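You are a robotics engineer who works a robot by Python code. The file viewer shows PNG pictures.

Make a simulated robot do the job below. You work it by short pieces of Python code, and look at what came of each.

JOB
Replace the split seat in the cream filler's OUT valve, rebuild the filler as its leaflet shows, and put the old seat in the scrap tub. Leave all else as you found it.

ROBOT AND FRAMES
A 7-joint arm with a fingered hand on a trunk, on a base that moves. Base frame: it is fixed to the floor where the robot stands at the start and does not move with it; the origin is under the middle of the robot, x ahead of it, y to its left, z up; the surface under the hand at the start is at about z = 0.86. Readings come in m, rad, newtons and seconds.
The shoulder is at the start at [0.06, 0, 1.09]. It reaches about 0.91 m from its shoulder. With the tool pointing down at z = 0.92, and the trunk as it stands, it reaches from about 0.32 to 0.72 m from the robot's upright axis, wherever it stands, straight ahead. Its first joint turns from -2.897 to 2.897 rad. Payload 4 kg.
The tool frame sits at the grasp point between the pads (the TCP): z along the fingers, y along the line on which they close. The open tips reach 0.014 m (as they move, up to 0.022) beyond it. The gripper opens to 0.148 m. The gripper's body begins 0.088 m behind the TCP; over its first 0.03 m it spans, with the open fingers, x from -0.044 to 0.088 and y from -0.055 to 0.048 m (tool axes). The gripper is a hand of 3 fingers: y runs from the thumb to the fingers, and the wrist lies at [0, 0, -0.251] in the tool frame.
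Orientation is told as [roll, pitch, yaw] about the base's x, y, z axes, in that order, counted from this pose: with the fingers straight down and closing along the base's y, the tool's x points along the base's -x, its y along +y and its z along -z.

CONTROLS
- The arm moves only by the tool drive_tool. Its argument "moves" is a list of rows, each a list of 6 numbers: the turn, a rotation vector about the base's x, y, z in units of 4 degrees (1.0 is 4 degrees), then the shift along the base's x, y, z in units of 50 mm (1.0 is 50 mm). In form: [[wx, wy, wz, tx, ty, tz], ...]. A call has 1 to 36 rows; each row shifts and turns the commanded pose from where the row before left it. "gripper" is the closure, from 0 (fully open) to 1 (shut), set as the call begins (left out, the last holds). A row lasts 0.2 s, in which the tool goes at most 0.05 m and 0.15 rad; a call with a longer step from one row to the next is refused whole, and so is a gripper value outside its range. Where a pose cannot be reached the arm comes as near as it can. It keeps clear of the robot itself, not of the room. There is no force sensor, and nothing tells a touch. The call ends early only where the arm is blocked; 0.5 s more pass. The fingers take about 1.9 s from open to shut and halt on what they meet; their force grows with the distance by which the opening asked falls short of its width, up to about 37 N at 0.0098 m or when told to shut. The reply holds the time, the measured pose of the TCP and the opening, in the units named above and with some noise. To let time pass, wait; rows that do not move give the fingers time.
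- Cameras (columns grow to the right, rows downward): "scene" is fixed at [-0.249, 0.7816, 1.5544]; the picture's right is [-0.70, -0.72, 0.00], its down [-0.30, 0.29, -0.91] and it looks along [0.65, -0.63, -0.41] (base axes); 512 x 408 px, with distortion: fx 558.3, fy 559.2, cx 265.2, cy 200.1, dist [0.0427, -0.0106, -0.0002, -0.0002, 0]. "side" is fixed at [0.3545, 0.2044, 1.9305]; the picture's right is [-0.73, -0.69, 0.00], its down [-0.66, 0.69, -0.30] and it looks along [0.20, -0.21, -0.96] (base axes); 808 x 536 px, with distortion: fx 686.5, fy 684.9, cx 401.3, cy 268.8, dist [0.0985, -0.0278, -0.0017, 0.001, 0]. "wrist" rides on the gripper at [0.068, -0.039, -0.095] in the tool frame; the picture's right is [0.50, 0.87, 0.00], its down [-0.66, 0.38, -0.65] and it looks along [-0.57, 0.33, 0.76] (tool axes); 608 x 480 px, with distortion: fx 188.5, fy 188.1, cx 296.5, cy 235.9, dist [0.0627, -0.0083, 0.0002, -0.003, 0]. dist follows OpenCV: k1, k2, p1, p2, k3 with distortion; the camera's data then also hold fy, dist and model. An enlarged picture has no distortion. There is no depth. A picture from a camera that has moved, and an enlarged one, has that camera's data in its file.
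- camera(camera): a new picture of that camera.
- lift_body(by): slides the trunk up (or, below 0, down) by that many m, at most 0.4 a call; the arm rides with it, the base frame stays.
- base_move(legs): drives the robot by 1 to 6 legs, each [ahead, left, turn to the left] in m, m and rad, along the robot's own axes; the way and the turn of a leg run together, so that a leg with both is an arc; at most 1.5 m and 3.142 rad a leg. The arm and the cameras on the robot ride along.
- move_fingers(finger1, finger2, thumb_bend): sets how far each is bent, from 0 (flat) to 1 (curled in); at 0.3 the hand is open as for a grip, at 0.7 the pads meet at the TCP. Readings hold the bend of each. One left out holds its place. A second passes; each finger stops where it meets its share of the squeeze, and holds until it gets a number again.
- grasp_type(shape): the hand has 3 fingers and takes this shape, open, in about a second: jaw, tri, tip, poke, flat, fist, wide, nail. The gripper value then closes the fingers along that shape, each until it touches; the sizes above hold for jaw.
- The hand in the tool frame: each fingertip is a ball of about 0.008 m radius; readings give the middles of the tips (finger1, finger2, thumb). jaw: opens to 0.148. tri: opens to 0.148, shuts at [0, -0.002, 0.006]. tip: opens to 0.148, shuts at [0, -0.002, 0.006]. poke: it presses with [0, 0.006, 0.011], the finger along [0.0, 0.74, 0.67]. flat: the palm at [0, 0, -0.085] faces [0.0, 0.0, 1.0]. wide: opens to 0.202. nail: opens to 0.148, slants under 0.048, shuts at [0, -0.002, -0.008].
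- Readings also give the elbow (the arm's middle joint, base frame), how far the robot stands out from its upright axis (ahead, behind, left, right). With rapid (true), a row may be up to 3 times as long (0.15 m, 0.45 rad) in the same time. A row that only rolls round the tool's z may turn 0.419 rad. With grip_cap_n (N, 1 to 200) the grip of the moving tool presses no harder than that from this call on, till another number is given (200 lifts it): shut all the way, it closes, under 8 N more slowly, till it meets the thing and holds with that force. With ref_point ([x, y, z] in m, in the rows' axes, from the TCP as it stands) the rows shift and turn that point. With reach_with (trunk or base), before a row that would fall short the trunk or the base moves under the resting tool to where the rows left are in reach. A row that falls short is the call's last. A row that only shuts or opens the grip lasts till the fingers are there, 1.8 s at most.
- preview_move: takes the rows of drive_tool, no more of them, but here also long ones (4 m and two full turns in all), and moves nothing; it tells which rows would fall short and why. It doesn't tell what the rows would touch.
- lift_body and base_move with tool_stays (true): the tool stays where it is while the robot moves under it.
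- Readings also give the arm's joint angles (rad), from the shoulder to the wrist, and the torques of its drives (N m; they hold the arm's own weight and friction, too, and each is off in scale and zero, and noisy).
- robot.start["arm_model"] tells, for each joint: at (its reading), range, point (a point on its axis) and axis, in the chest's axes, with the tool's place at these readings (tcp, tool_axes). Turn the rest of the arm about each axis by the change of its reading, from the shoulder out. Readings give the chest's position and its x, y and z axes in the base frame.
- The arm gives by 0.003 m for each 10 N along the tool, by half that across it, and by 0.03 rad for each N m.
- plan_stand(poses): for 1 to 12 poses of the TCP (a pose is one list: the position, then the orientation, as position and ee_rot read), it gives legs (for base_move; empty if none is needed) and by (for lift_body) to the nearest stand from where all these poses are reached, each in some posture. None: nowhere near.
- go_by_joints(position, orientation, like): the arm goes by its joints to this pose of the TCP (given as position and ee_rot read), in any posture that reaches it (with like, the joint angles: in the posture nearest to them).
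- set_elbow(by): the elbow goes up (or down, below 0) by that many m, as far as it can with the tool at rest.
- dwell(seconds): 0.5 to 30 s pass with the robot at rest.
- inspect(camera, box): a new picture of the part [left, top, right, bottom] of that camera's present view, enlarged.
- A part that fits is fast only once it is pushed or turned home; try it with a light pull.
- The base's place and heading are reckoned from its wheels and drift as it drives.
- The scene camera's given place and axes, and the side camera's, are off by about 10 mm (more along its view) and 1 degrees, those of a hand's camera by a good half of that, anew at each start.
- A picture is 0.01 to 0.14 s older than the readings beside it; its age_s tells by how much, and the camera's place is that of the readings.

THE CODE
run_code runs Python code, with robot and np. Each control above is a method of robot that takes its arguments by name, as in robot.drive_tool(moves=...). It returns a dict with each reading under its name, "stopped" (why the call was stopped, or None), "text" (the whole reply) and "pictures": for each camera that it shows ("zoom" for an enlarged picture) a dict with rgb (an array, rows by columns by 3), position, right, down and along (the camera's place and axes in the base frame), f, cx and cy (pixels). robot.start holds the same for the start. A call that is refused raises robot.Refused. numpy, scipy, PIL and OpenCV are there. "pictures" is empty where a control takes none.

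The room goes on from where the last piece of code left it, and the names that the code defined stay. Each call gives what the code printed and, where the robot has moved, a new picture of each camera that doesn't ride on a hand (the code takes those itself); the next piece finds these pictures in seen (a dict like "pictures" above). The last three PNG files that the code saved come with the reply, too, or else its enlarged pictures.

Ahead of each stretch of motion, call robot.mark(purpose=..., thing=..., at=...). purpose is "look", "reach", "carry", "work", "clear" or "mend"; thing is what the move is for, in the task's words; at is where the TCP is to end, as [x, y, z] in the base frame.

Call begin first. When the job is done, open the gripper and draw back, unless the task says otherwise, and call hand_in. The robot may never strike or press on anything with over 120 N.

Request:
begin()

```text
The code runs in /workdir/runs/start0.
time_s: 0.0
position: [0.3923, -0.0438, 1.3354]
ee_rot: [-0.001, 0.001, 0.001]
gripper_width: 0.1479
shape: jaw
bend: [0.3, 0.3, 0.3]
fingertips: [[0.0706, 0.0403, 0.0056], [-0.0711, 0.0408, 0.0057], [0.0001, -0.0819, 0.006]]
joint angles: [0.576, 0.058, 0.485, 1.112, -0.028, 1.979, -1.674]
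joint torques: [0.07, -6.91, 0.32, -4.67, -0.07, -0.09, -0.09]
elbow: [0.1119, -0.0154, 1.427]
trunk travel left (down, up): [-0.525, 0.065]
robot x, y, heading: [0.0043, -0.0012, -0.003]
stands out: [0.476, 0.285, 0.325, 0.261]
chest position: [-0.0007, 0.0008, 1.0895]
chest axes: [[1.0, 0.0, 0.0], [0.0, 1.0, -0.0001], [0.0, 0.0001, 1.0]]
at 0 s; pictures: scene, side
```

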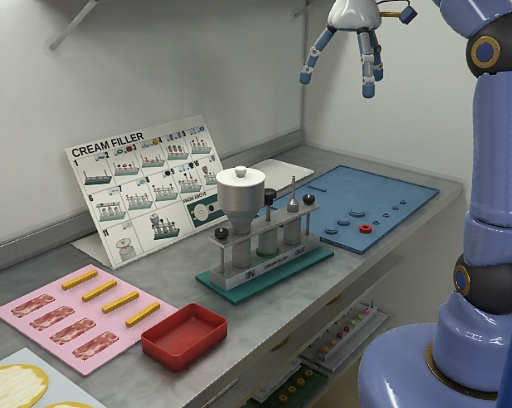

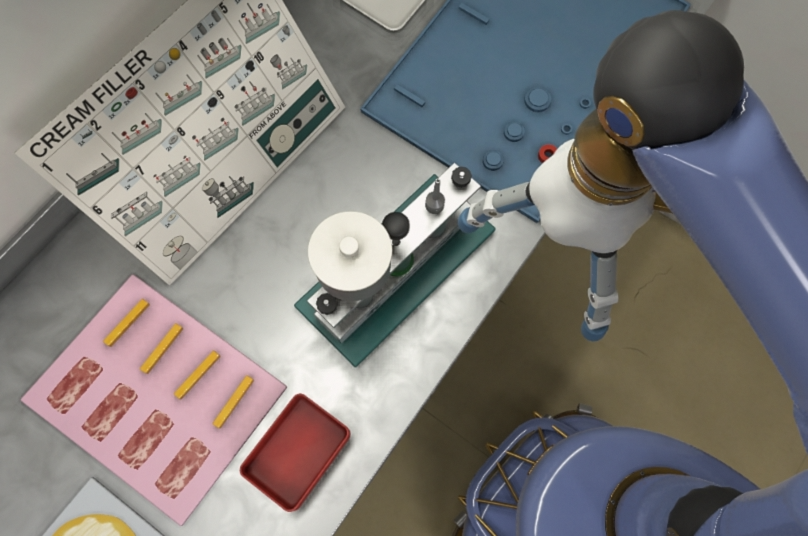

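```python
from PIL import Image
import cv2
print(robot.start.keys())
print(robot.start['arm_model'])
def save(p,name):
    Image.fromarray(p['rgb']).save(name)
r=robot.inspect(camera='side',box=[10,0,350,290])
print(r['text'])
p=r['pictures']['zoom']; print(p['rgb'].shape, {k:v for k,v in p.items() if k!='rgb'})
save(p,'a.png')
r=robot.inspect(camera='scene',box=[60,110,240,275])
save(r['pictures']['zoom'],'b.png')
r=robot.inspect(camera='scene',box=[185,155,345,310])
save(r['pictures']['zoom'],'c.png')
```

```text
dict_keys(['stopped', 'text', 'time_s', 'position', 'ee_rot', 'gripper_width', 'shape', 'bend', 'fingertips', 'joint angles', 'joint torques', 'elbow', 'trunk travel left (down, up)', 'robot x, y, heading', 'stands out', 'chest position', 'chest axes', 'pictures', 'arm_model'])
{'at': [0.57561, 0.0569, 0.4845, 1.11212, -0.02793, 1.97833, -1.67325], 'range': [[-2.86234, 2.86234], [-1.46608, 2.05949], [-2.56563, 2.56563], [0.03491, 2.56563], [-2.86234, 2.86234], [-2.00713, 2.00713], [-3.00197, 3.00197]], 'point': [[0.06, -0.0001, -0.1617], [0.06, -0.0001, 0.0002], [0.0648, -0.0032, 0.101], [0.1123, -0.0138, 0.3344], [0.1923, -0.0232, 0.409], [0.3931, -0.044, 0.4963], [0.3931, -0.0439, 0.4263]], 'axis': [[0.0, 0.0001, -1.0], [0.5444, 0.8388, 0.0001], [0.0477, -0.031, 0.9984], [0.0917, 0.9954, 0.0265], [0.9129, -0.0947, 0.3969], [0.1028, 0.9947, 0.001], [0.0007, 0.0009, -1.0]], 'slides': [False, False, False, False, False, False, False], 'tcp': [0.3933, -0.0438, 0.2456], 'tool_axes': [[-1.0, 0.0005, -0.0007], [0.0005, 1.0, 0.0009], [0.0007, 0.0009, -1.0]]}
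1.88 times; it has an f, cx and cy of its own
(539, 808, 3) {'position': array([0.3545, 0.2044, 1.9305]), 'right': array([-0.7252, -0.6885,  0.    ]), 'down': array([-0.6576,  0.6927, -0.2962]), 'along': array([ 0.204 , -0.2148, -0.9551]), 'f': 1291.4, 'cx': 753.6, 'cy': 498.6, 'age_s': 0.104}
at 0 s; pictures: a.png, b.png, c.png
```

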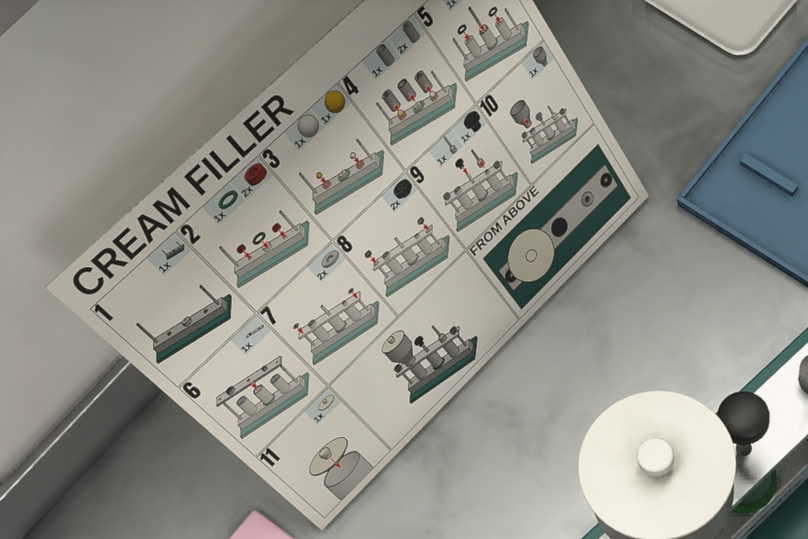

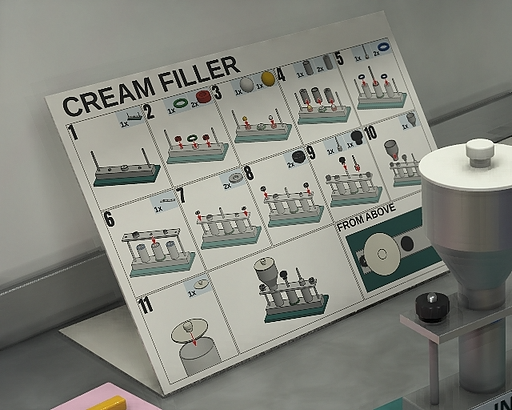

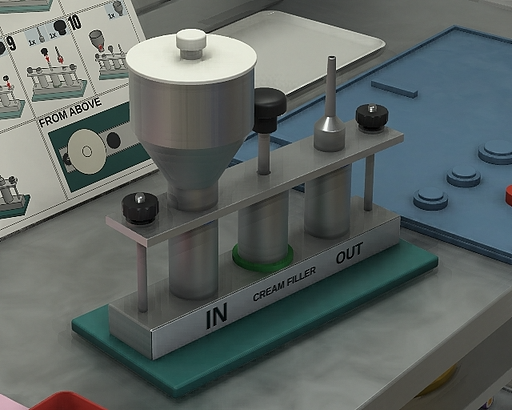

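```python
def zoom(cam,box,name=None,scale=1):
    r=robot.inspect(camera=cam,box=list(box))
    p=r['pictures']['zoom']
    if name:
        im=Image.fromarray(p['rgb'])
        if scale!=1: im=im.resize((int(im.width*scale),int(im.height*scale)),Image.LANCZOS)
        im.save(name)
    return p
zoom('scene',[78,135,163,203],'a.png',2)
zoom('scene',[135,115,220,183],'b.png',2)
zoom('scene',[88,165,173,233],'c.png',2)
```

```text
at 0 s; pictures: a.png, b.png, c.png
```

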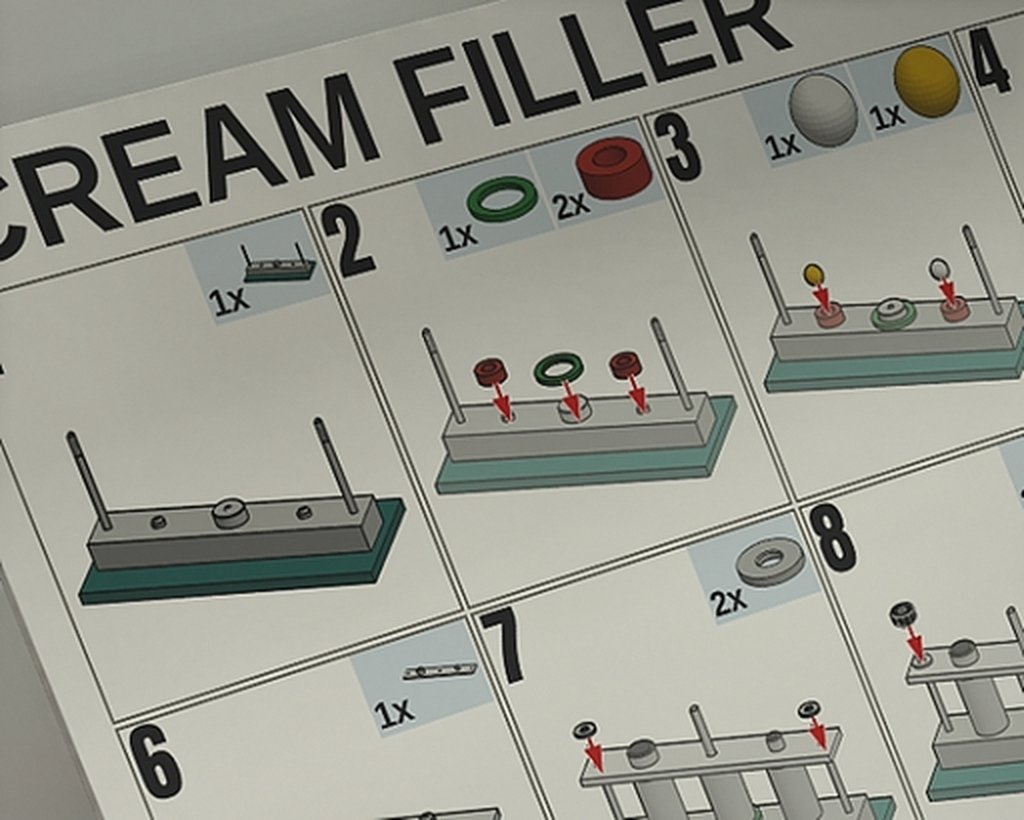

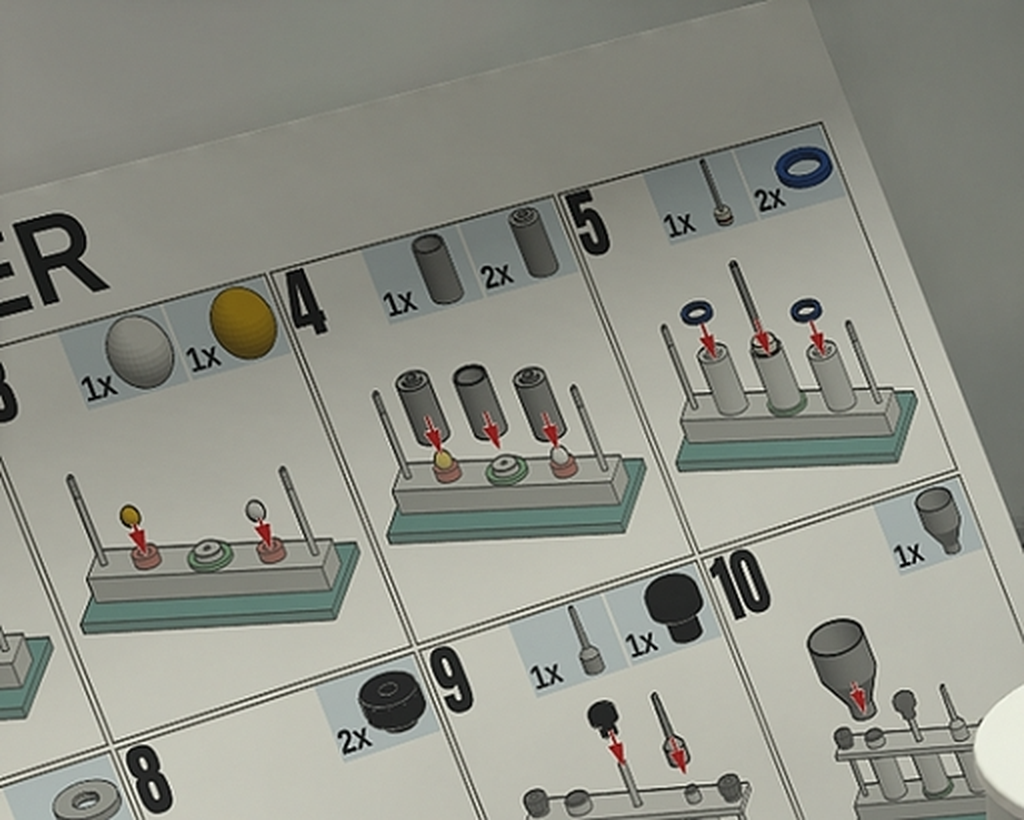

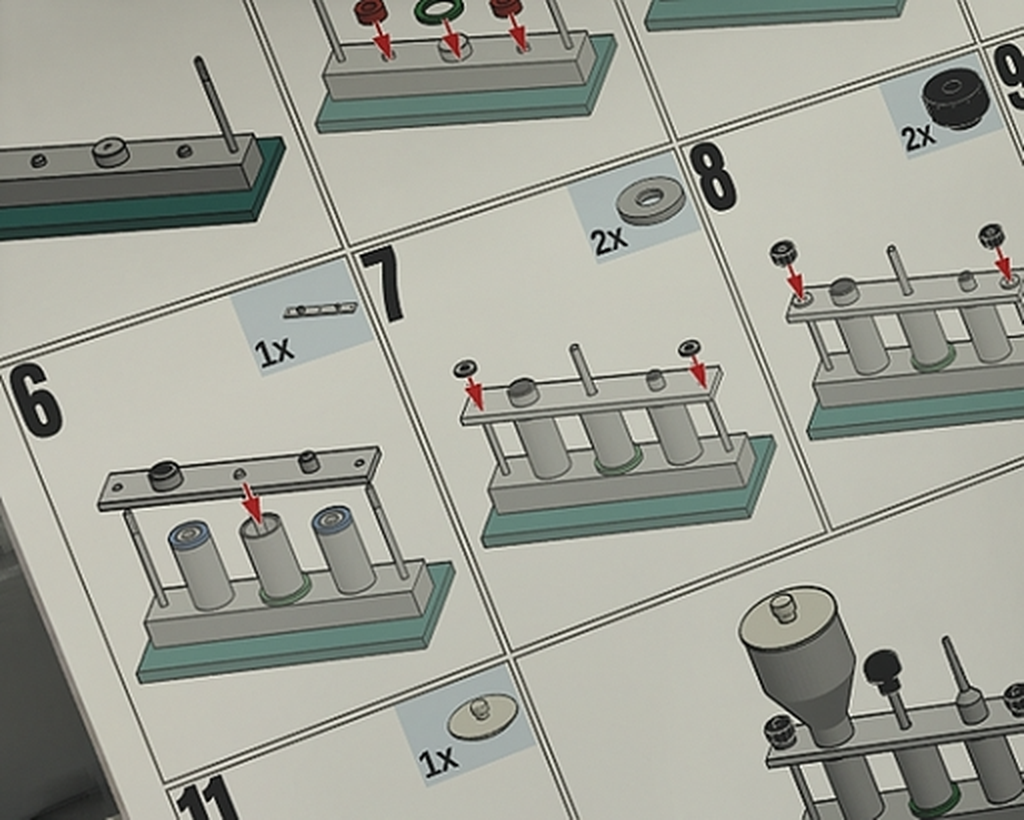

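```python
zoom('side',[70,70,205,160],'a.png',1.5)
zoom('side',[150,0,285,90],'b.png',1.5)
zoom('side',[185,45,320,135],'c.png',1.5)
```

```text
at 0 s; pictures: a.png, b.png, c.png
```

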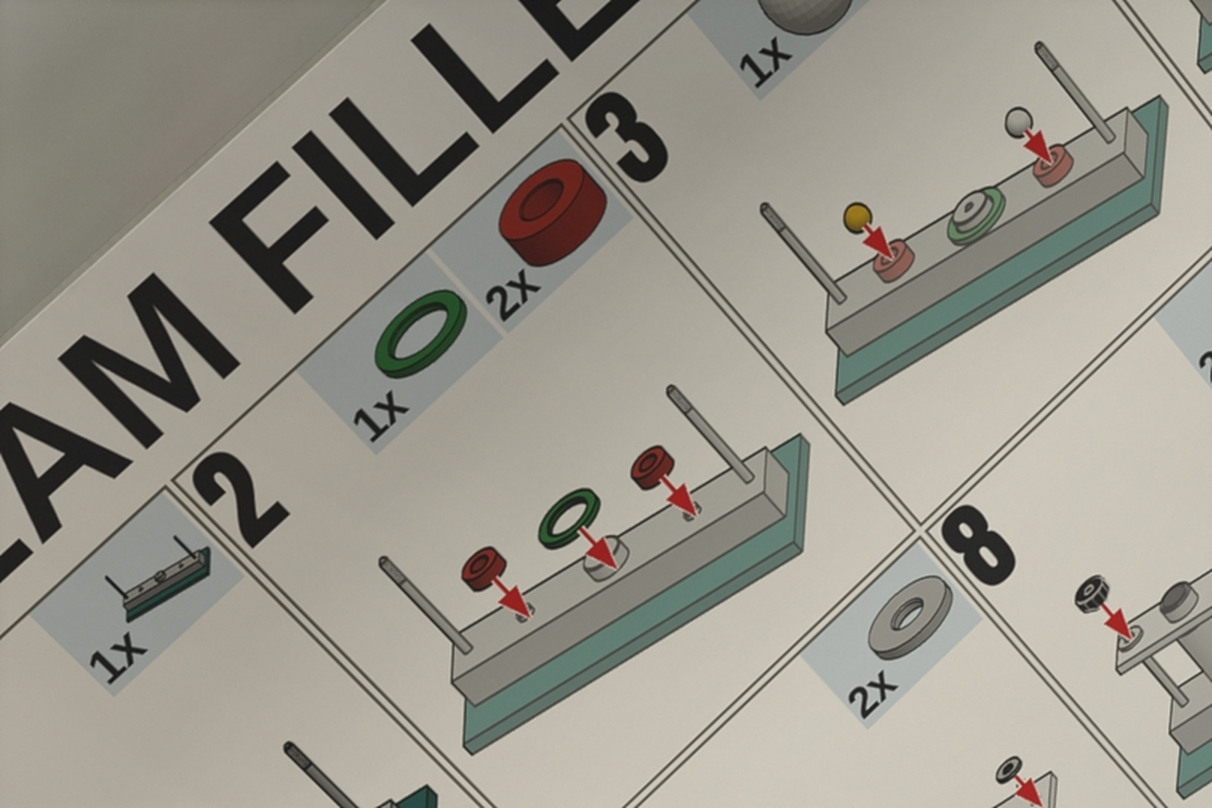

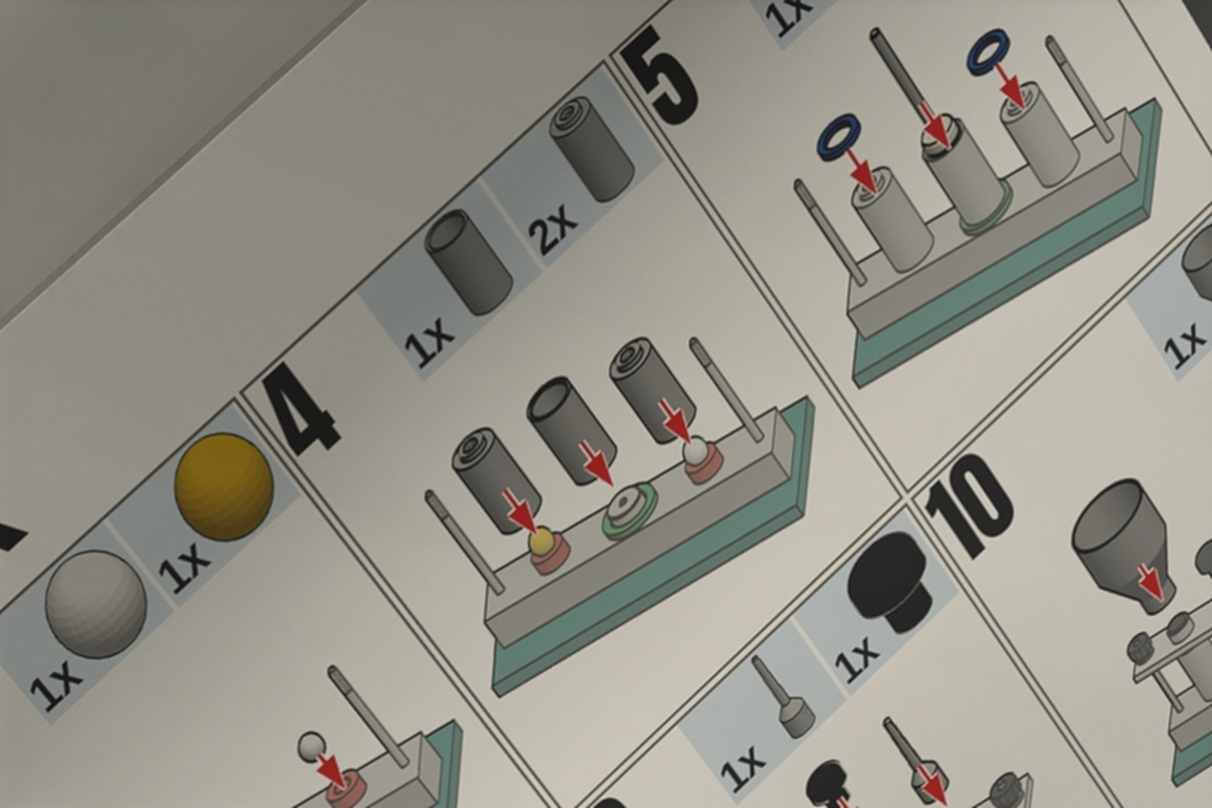

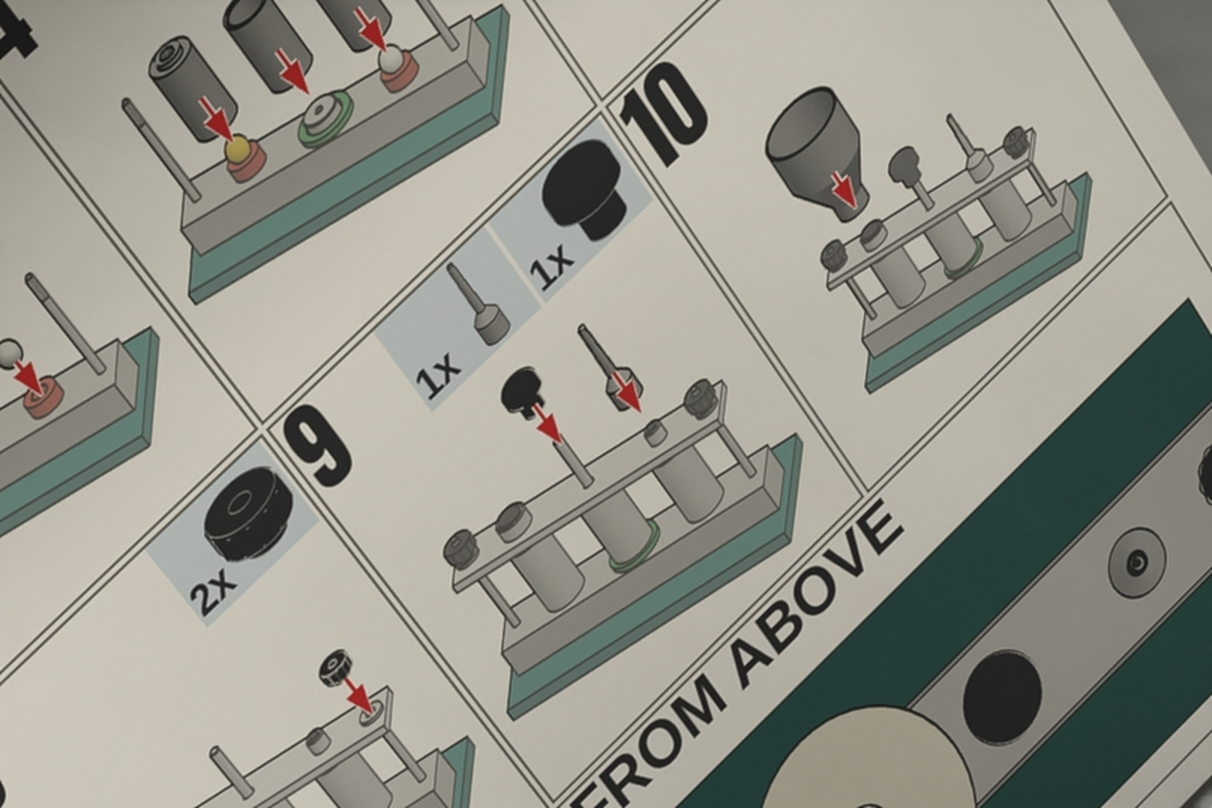

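```python
zoom('scene',[290,155,445,265],'a.png',2)
zoom('side',[355,0,625,200],'b.png',1.5)
zoom('side',[285,155,505,375],'c.png',2)
```

```text
at 0 s; pictures: a.png, b.png, c.png
```

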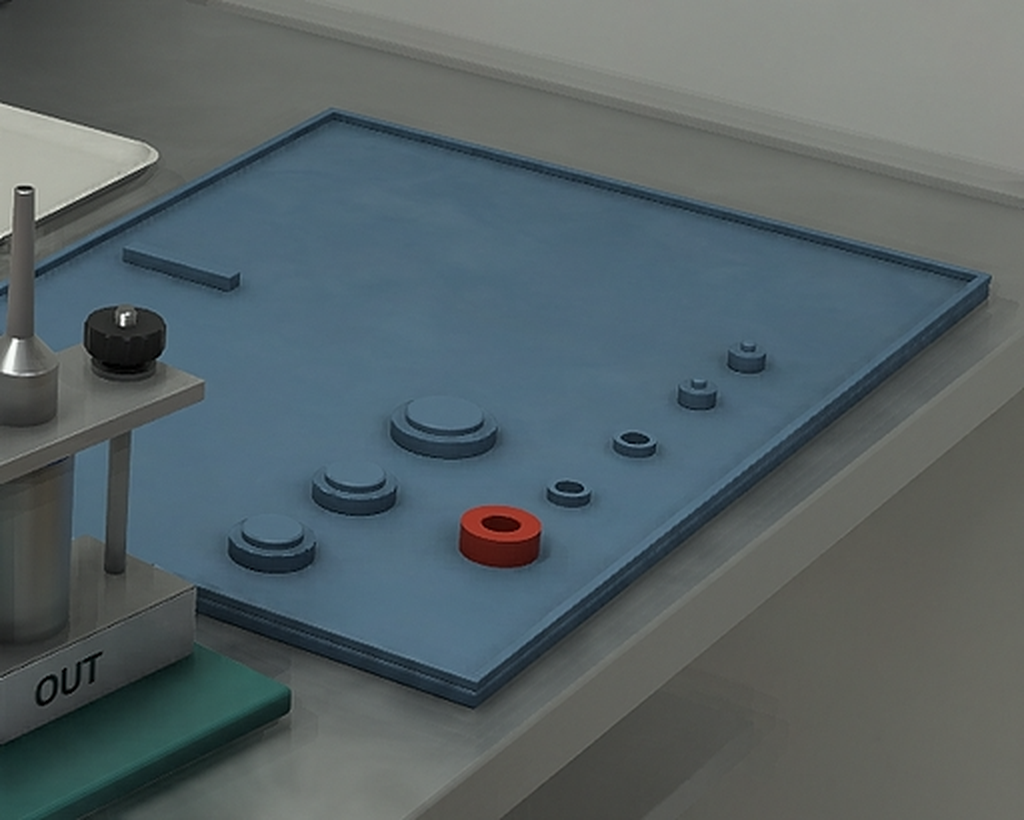

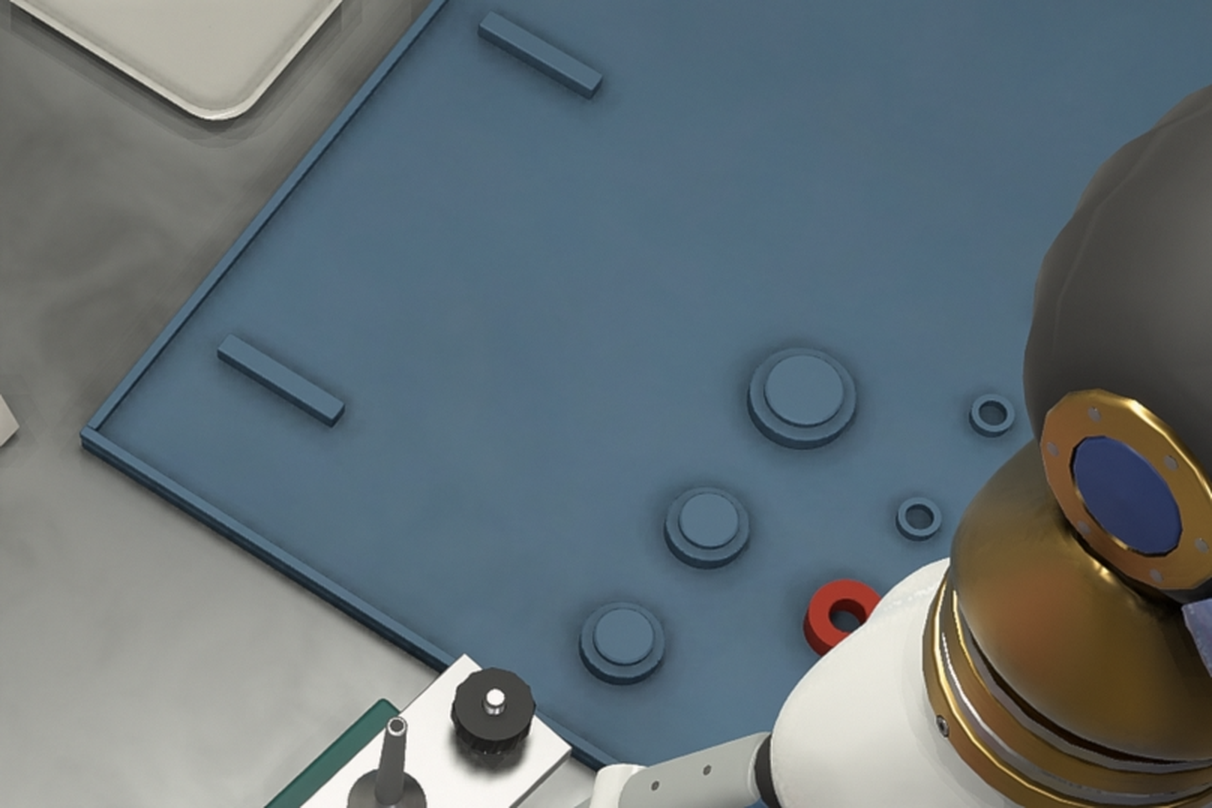

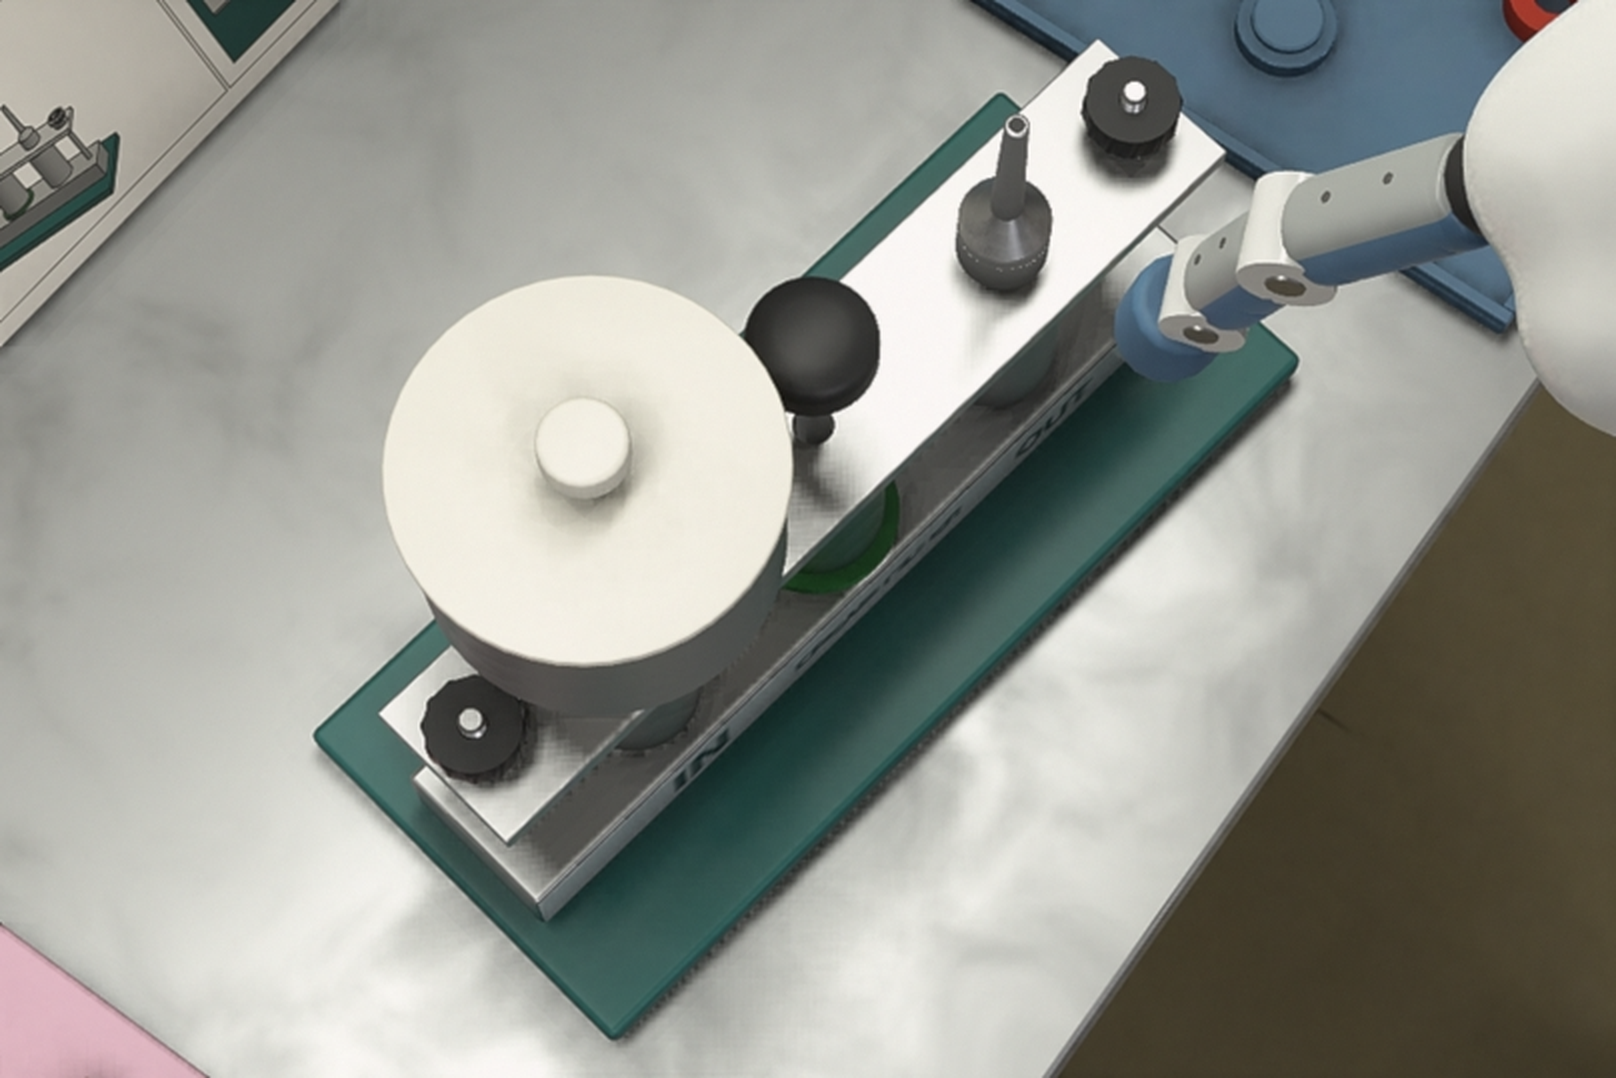

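```python
r=robot.camera(camera='wrist')
print(r['text'])
p=r['pictures']['wrist']; print({k:v for k,v in p.items() if k!='rgb'})
Image.fromarray(p['rgb']).resize((1216,960),Image.LANCZOS).save('a.png')
print(r.keys())
for c in ['scene','side']:
    print({k:v for k,v in robot.start['pictures'][c].items() if k!='rgb'})
zoom('scene',[285,0,425,112],'b.png',2)
```

```text
taken
{'position': array([ 0.3275, -0.0832,  1.4312]), 'right': array([-4.989e-01,  8.667e-01, -3.000e-04]), 'down': array([0.6546, 0.3771, 0.6552]), 'along': array([ 0.568 ,  0.3267, -0.7554]), 'f': 188.5, 'cx': 296.5, 'cy': 235.9, 'fy': 188.1, 'dist': array([ 0.0627, -0.0083,  0.0002, -0.003 ,  0.    ]), 'model': 'radial', 'age_s': 0.109}
dict_keys(['stopped', 'text', 'taken', 'pictures'])
{'position': array([-0.249 ,  0.7816,  1.5544]), 'right': array([-0.6968, -0.7172,  0.    ]), 'down': array([-0.2972,  0.2887, -0.9101]), 'along': array([ 0.6528, -0.6342, -0.4143]), 'f': 558.3, 'cx': 265.2, 'cy': 200.1, 'fy': 559.2, 'dist': array([ 0.0427, -0.0106, -0.0002, -0.0002,  0.    ]), 'model': 'radial', 'age_s': 0.101}
{'position': array([0.3545, 0.2044, 1.9305]), 'right': array([-0.7252, -0.6885,  0.    ]), 'down': array([-0.6576,  0.6927, -0.2962]), 'along': array([ 0.204 , -0.2148, -0.9551]), 'f': 686.5, 'cx': 401.3, 'cy': 268.8, 'fy': 684.9, 'dist': array([ 0.0985, -0.0278, -0.0017,  0.001 ,  0.    ]), 'model': 'radial', 'age_s': 0.104}
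at 0 s; pictures: a.png, b.png
```

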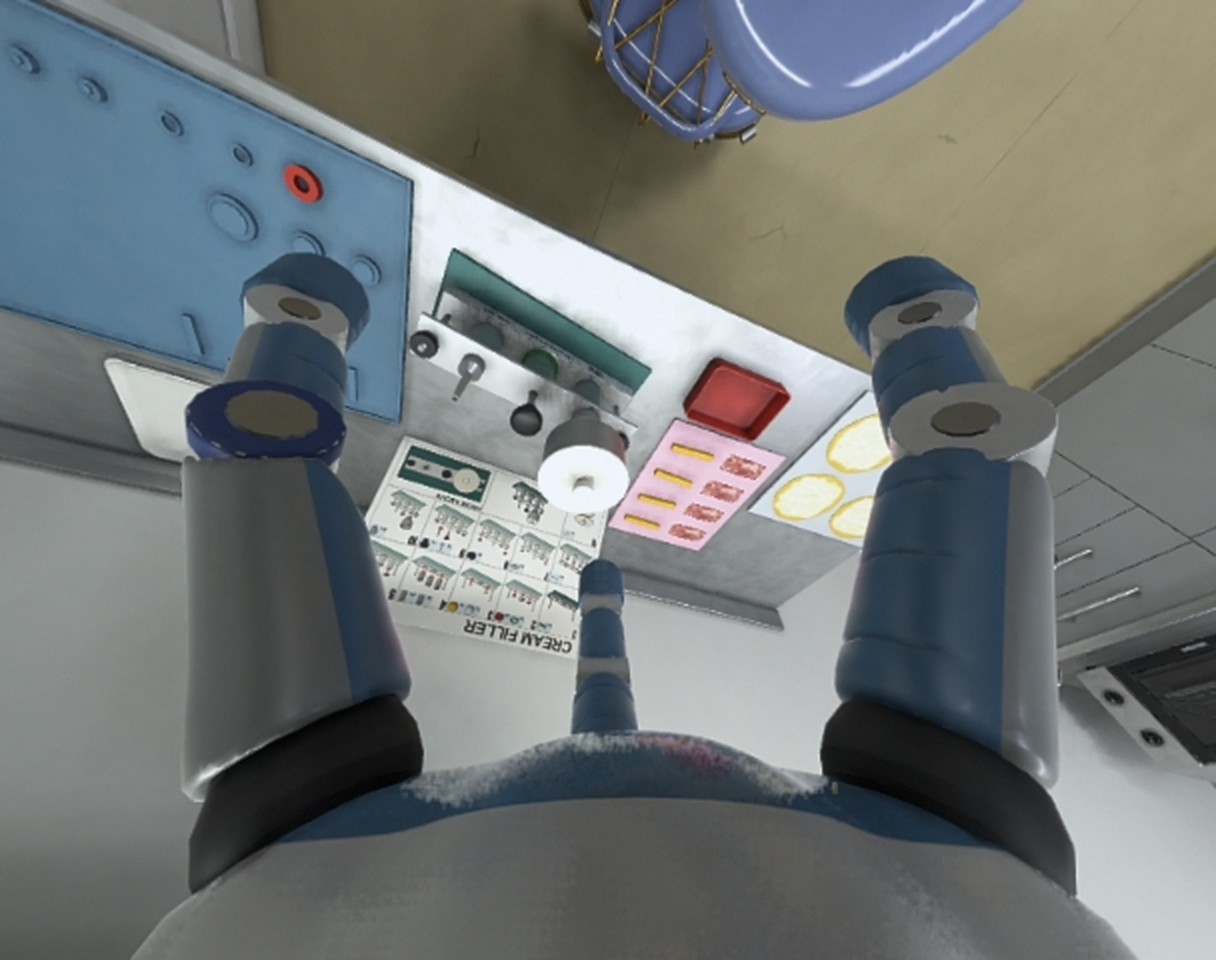

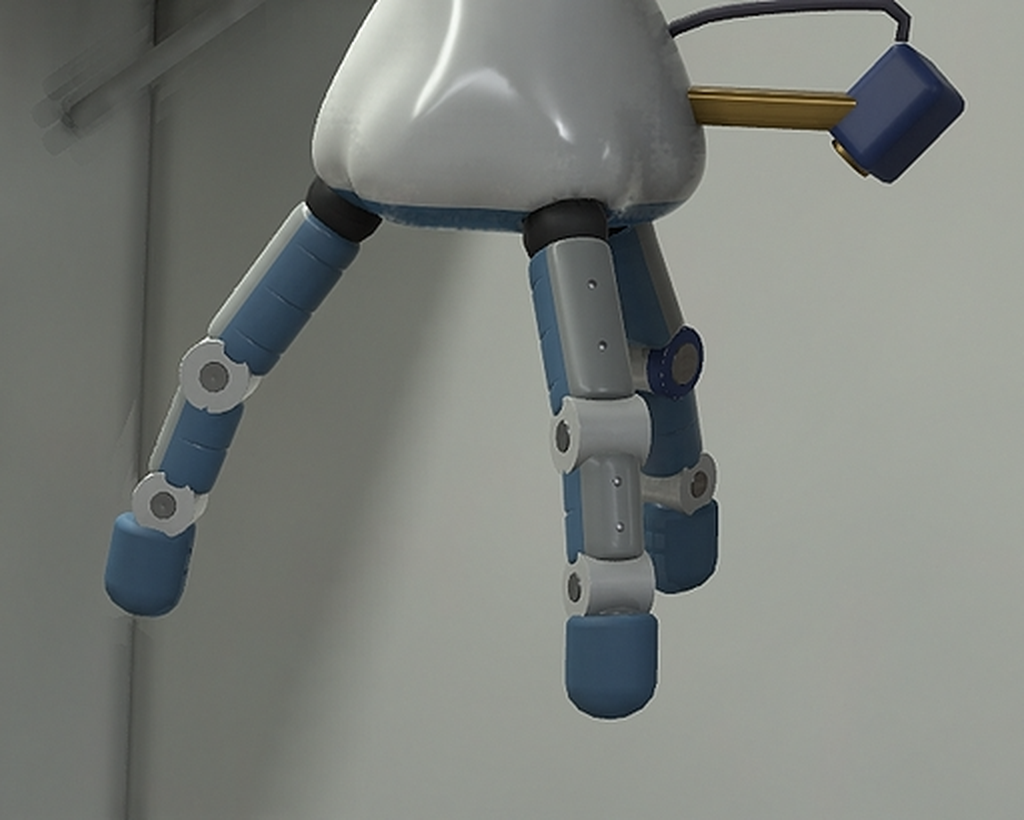

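```python
from scipy.spatial.transform import Rotation as Rot
from scipy.optimize import least_squares
from PIL import ImageDraw
import pickle
np.set_printoptions(precision=4,suppress=True,linewidth=160)
PICS={}
def Z(cam,box,key):
    r=robot.inspect(camera=cam,box=[float(b) for b in box])
    p=r['pictures']['zoom']; p['cam']=cam; p['state']=dict(STATE); PICS[key]=p
    return p
STATE={k:v for k,v in robot.start.items() if k not in('pictures','text','arm_model')}
def show(key,name,scale=2,crop=None,marks=None,grid=50,gain=1.0):
    p=PICS[key] if isinstance(key,str) else key
    a=p['rgb']
    if gain!=1.0: a=(255*np.clip((a/255.)**(1/gain),0,1)).astype(np.uint8)
    im=Image.fromarray(a)
    if crop is None: crop=(0,0,im.width,im.height)
    x0,y0,x1,y1=[int(c) for c in crop]
    im=im.crop((x0,y0,x1,y1)).resize((int((x1-x0)*scale),int((y1-y0)*scale)),Image.BICUBIC)
    d=ImageDraw.Draw(im)
    T=lambda u,v:((u-x0+0.5)*scale-0.5,(v-y0+0.5)*scale-0.5)
    if grid:
        for u in range((x0//grid+1)*grid,x1,grid):
            d.text((T(u,0)[0]+2,0),str(u),fill=(255,255,0))
            for v in range((y0//grid+1)*grid,y1,grid):
                X,Y=T(u,v); d.line((X-2,Y,X+2,Y),fill=(255,255,0)); d.line((X,Y-2,X,Y+2),fill=(255,255,0))
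        for v in range((y0//grid+1)*grid,y1,grid):
            d.text((0,T(0,v)[1]),str(v),fill=(255,255,0))
    for m in (marks or []):
        m=np.atleast_2d(m)
        if len(m)==1:
            X,Y=T(*m[0]); d.line((X-6,Y,X+6,Y),fill=(255,0,255)); d.line((X,Y-6,X,Y+6),fill=(255,0,255))
        else:
            for q in m:
                X,Y=T(*q); d.point((X,Y),fill=(255,0,255)); d.point((X+1,Y),fill=(255,0,255))
    im.save(name)
Z('scene',[185,155,345,310],'sc0'); Z('side',[285,155,505,375],'sd0'); Z('wrist',[195,110,335,265],'w0')
show('sc0','a.png',2.5);show('sd0','b.png',1.8);show('w0','c.png',2.2)
for k in ['sc0','sd0','w0']: print(PICS[k]['rgb'].shape,{kk:v for kk,v in PICS[k].items() if kk not in('rgb','state')})
```

```text
(410, 512, 3) {'position': array([-0.249 ,  0.7816,  1.5544]), 'right': array([-0.6968, -0.7172,  0.    ]), 'down': array([-0.2972,  0.2887, -0.9101]), 'along': array([ 0.6528, -0.6342, -0.4143]), 'f': 1479.8, 'cx': 256.3, 'cy': 119.2, 'age_s': 0.101, 'cam': 'scene'}
(539, 808, 3) {'position': array([0.3545, 0.2044, 1.9305]), 'right': array([-0.7252, -0.6885,  0.    ]), 'down': array([-0.6576,  0.6927, -0.2962]), 'along': array([ 0.204 , -0.2148, -0.9551]), 'f': 1681.2, 'cx': 419.4, 'cy': 278.3, 'age_s': 0.104, 'cam': 'side'}
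(480, 608, 3) {'position': array([ 0.3275, -0.0832,  1.4312]), 'right': array([-0.4989,  0.8667, -0.0003]), 'down': array([0.6546, 0.3771, 0.6552]), 'along': array([ 0.568 ,  0.3267, -0.7554]), 'f': 595.0, 'cx': 399.9, 'cy': 388.2, 'age_s': 0.109, 'cam': 'wrist'}
at 0 s; pictures: a.png, b.png, c.png
```

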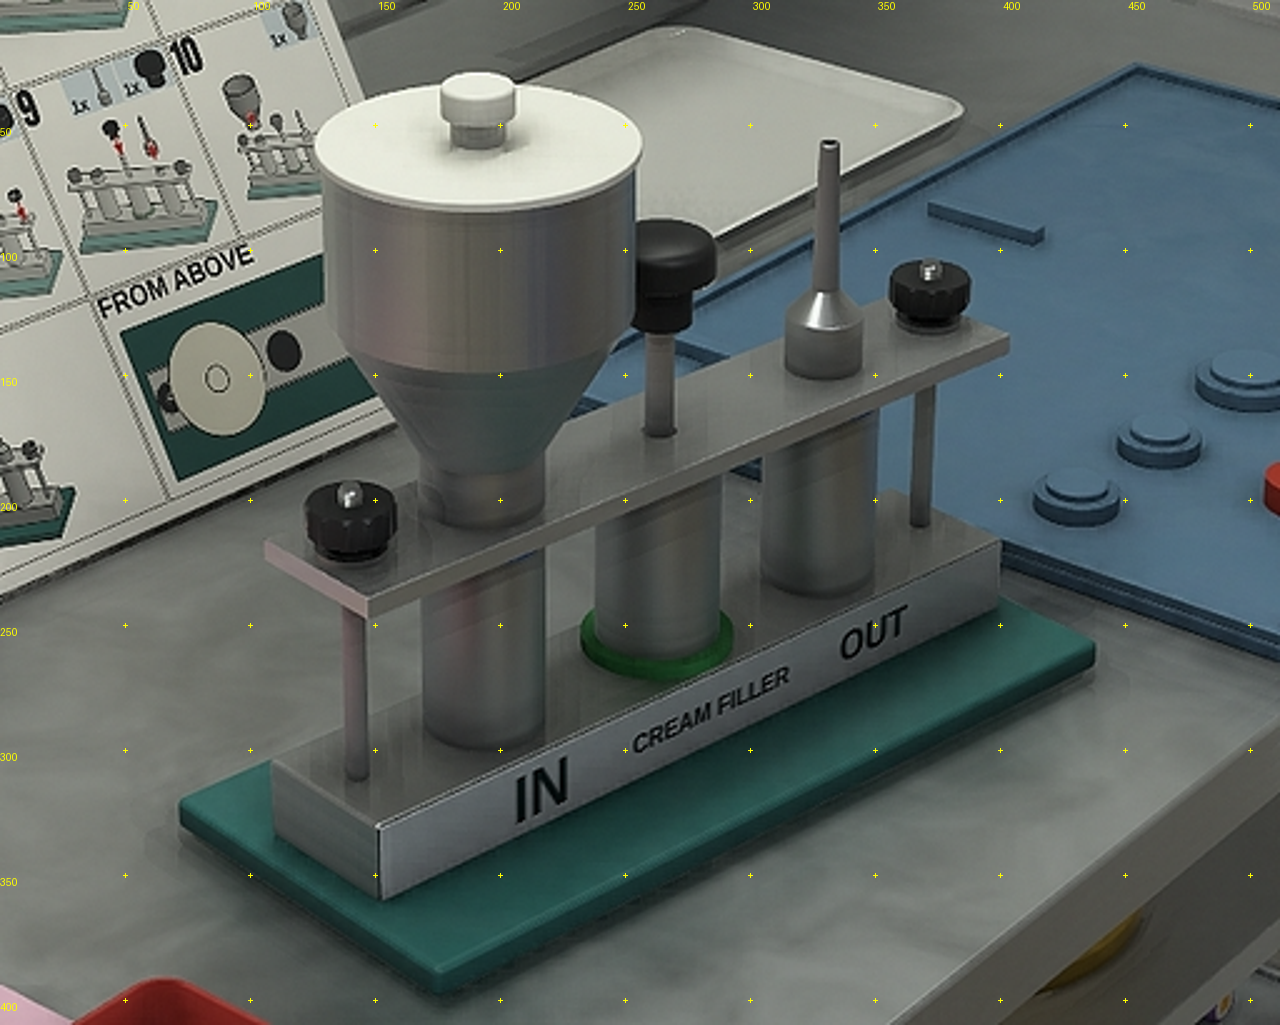

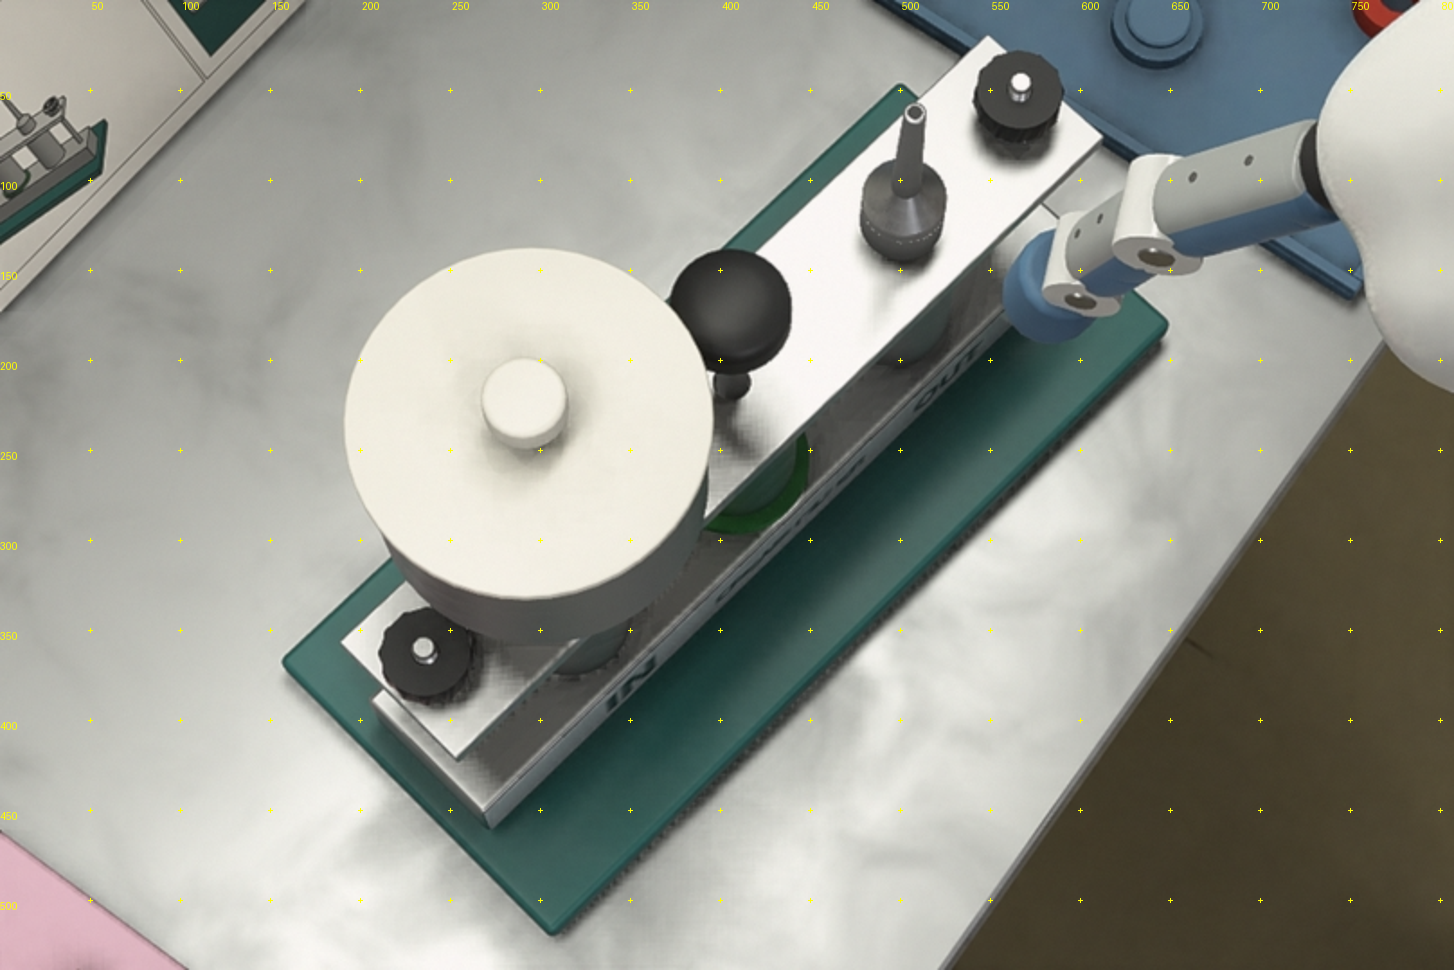

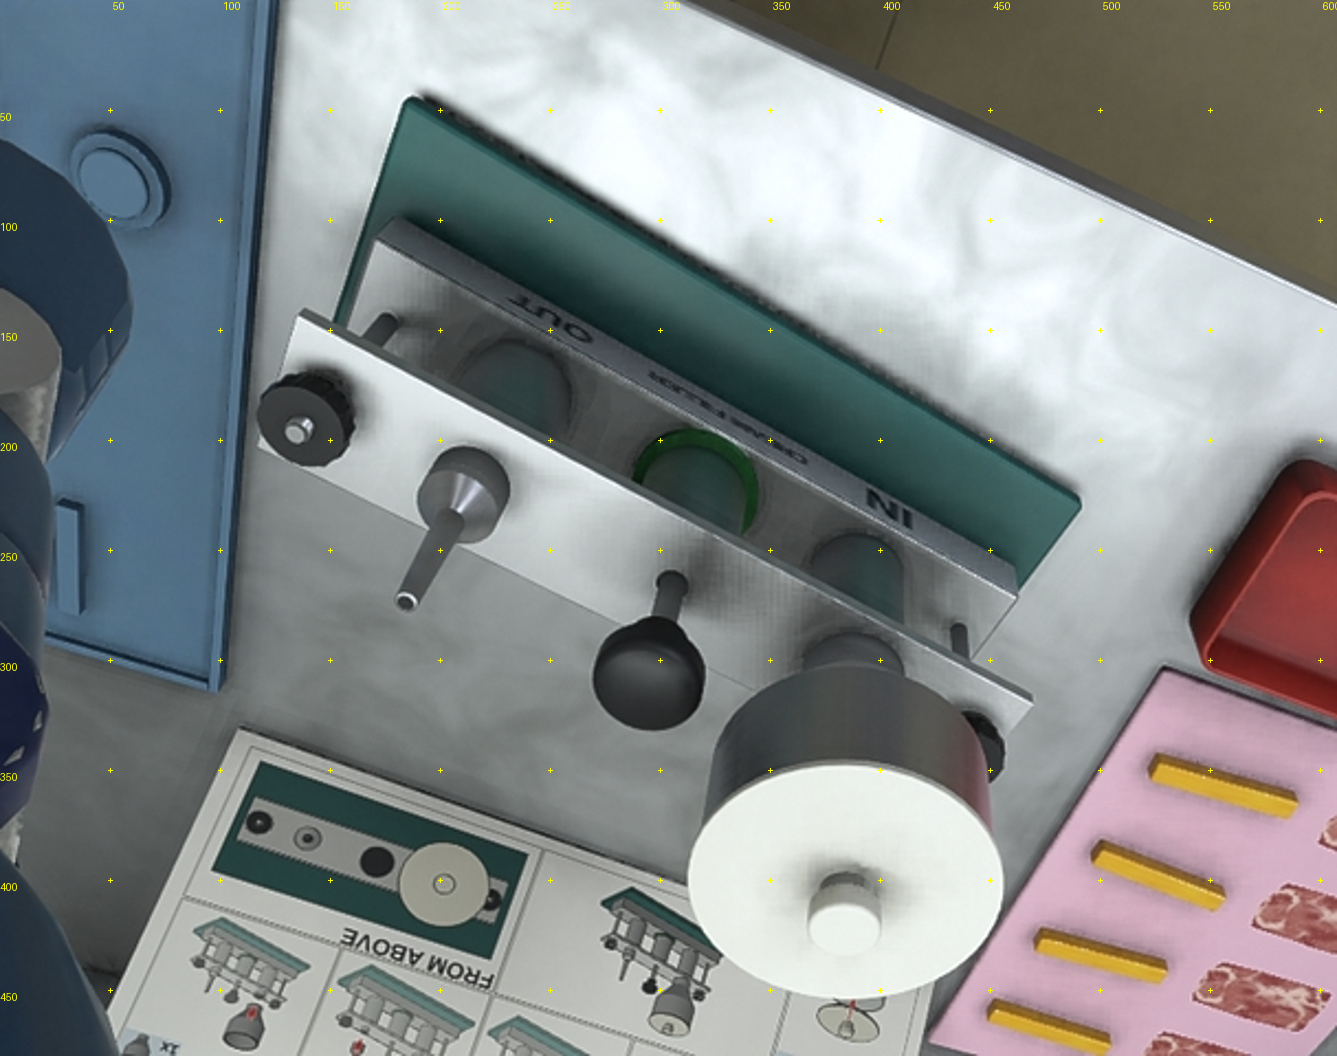

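```python
OBS=[]
def ob(key,scale,d,crop=(0,0)):
    global OBS
    for n,(X,Y) in d.items():
        u=(X+0.5)/scale-0.5+crop[0]; v=(Y+0.5)/scale-0.5+crop[1]
        OBS=[o for o in OBS if not(o[0]==key and o[1]==n)]
        OBS.append((key,n,u,v))
CAL={'scene':np.zeros(6),'side':np.zeros(6),'wrist':np.zeros(6)}
def campose(p,cal=None):
    cal=CAL if cal is None else cal
    R=np.array([p['right'],p['down'],p['along']]).T
    U,_,Vt=np.linalg.svd(R); R=U@Vt
    c=cal[p['cam']]
    return R@Rot.from_rotvec(c[:3]).as_matrix(), np.array(p['position'])+R@c[3:]
def proj(p,X,cal=None):
    if isinstance(p,str): p=PICS[p]
    R,t=campose(p,cal); q=(np.asarray(X)-t)@R
    return np.stack([p['f']*q[...,0]/q[...,2]+p['cx'],p['f']*q[...,1]/q[...,2]+p['cy']],-1)
def ray(p,u,v,cal=None):
    if isinstance(p,str): p=PICS[p]
    R,t=campose(p,cal); d=R@np.array([(u-p['cx'])/p['f'],(v-p['cy'])/p['f'],1]); return t,d/np.linalg.norm(d)
def onz(p,u,v,z):
    t,d=ray(p,u,v); return t+d*(z-t[2])/d[2]
def tri(name):
    A=np.zeros((3,3));b=np.zeros(3);rs=[]
    for k,n,u,v in OBS:
        if n==name:
            t,d=ray(k,u,v); M=np.eye(3)-np.outer(d,d); A+=M;b+=M@t; rs.append((M,t))
    if len(rs)<2: return None,None
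    X=np.linalg.solve(A,b); return X,[round(1000*np.linalg.norm(M@(X-t)),1) for M,t in rs]
ob('sc0',2.5,dict(studIN=(349,486),studOUT=(931,263),noz=(829,143),lidk=(478,86),pl_nI=(368,599),pl_fI=(265,541),pl_nO=(1009,337),bl_nI=(381,825),bl_fI=(272,762),bl_nO=(1000,541),bb_nI=(382,899),pegA=(1076,487),pegB=(1159,430)))
ob('sd0',1.8,dict(studIN=(423,648),studOUT=(1021,83),noz=(915,112),lidk=(524,398),pl_nI=(457,756),pl_fI=(341,642),pl_nO=(1103,136),pl_fO=(988,36),bl_nI=(486,812),bl_fI=(372,701),bb_nI=(491,829),pegA=(1158,19)))
ob('w0',2.2,dict(studOUT=(295,433),noz=(406,602),lidk=(843,926),pl_nO=(298,317),pl_nI=(1033,703),pl_fO=(258,446),bl_nO=(376,240),bl_nI=(1017,597),pegA=(111,184)))
for n in sorted({o[1] for o in OBS}): print(n,*tri(n))
Z('scene',[290,155,445,265],'sc1'); Z('side',[355,0,625,200],'sd1'); Z('wrist',[0,0,215,170],'w1')
show('sc1','a.png',2.5);show('sd1','b.png',1.8);show('w1','c.png',2.2)
```

```text
bb_nI [0.5661 0.1155 0.8553] [np.float64(2.9), np.float64(2.9)]
bl_fI [0.6239 0.1144 0.883 ] [np.float64(2.7), np.float64(2.7)]
bl_nI [0.5621 0.1202 0.8924] [np.float64(5.8), np.float64(4.8), np.float64(5.2)]
bl_nO [ 0.5531 -0.1801  0.8884] [np.float64(6.1), np.float64(6.1)]
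lidk [0.5886 0.0482 1.1269] [np.float64(6.0), np.float64(5.6), np.float64(4.7)]
noz [ 0.5869 -0.1147  1.0614] [np.float64(7.1), np.float64(5.4), np.float64(6.4)]
pegA [ 0.6037 -0.2879  0.8529] [np.float64(6.4), np.float64(3.3), np.float64(6.0)]
pegB None None
pl_fI [0.6227 0.1144 0.9696] [np.float64(3.2), np.float64(3.2)]
pl_fO [ 0.6124 -0.1822  0.9811] [np.float64(4.3), np.float64(4.3)]
pl_nI [0.5638 0.1208 0.9773] [np.float64(5.7), np.float64(5.3), np.float64(5.2)]
pl_nO [ 0.5596 -0.1862  0.9702] [np.float64(7.2), np.float64(4.9), np.float64(7.2)]
studIN [0.5951 0.1001 0.9953] [np.float64(3.3), np.float64(3.3)]
studOUT [ 0.5865 -0.1714  0.9965] [np.float64(7.1), np.float64(4.8), np.float64(6.5)]
at 0 s; pictures: a.png, b.png, c.png
```

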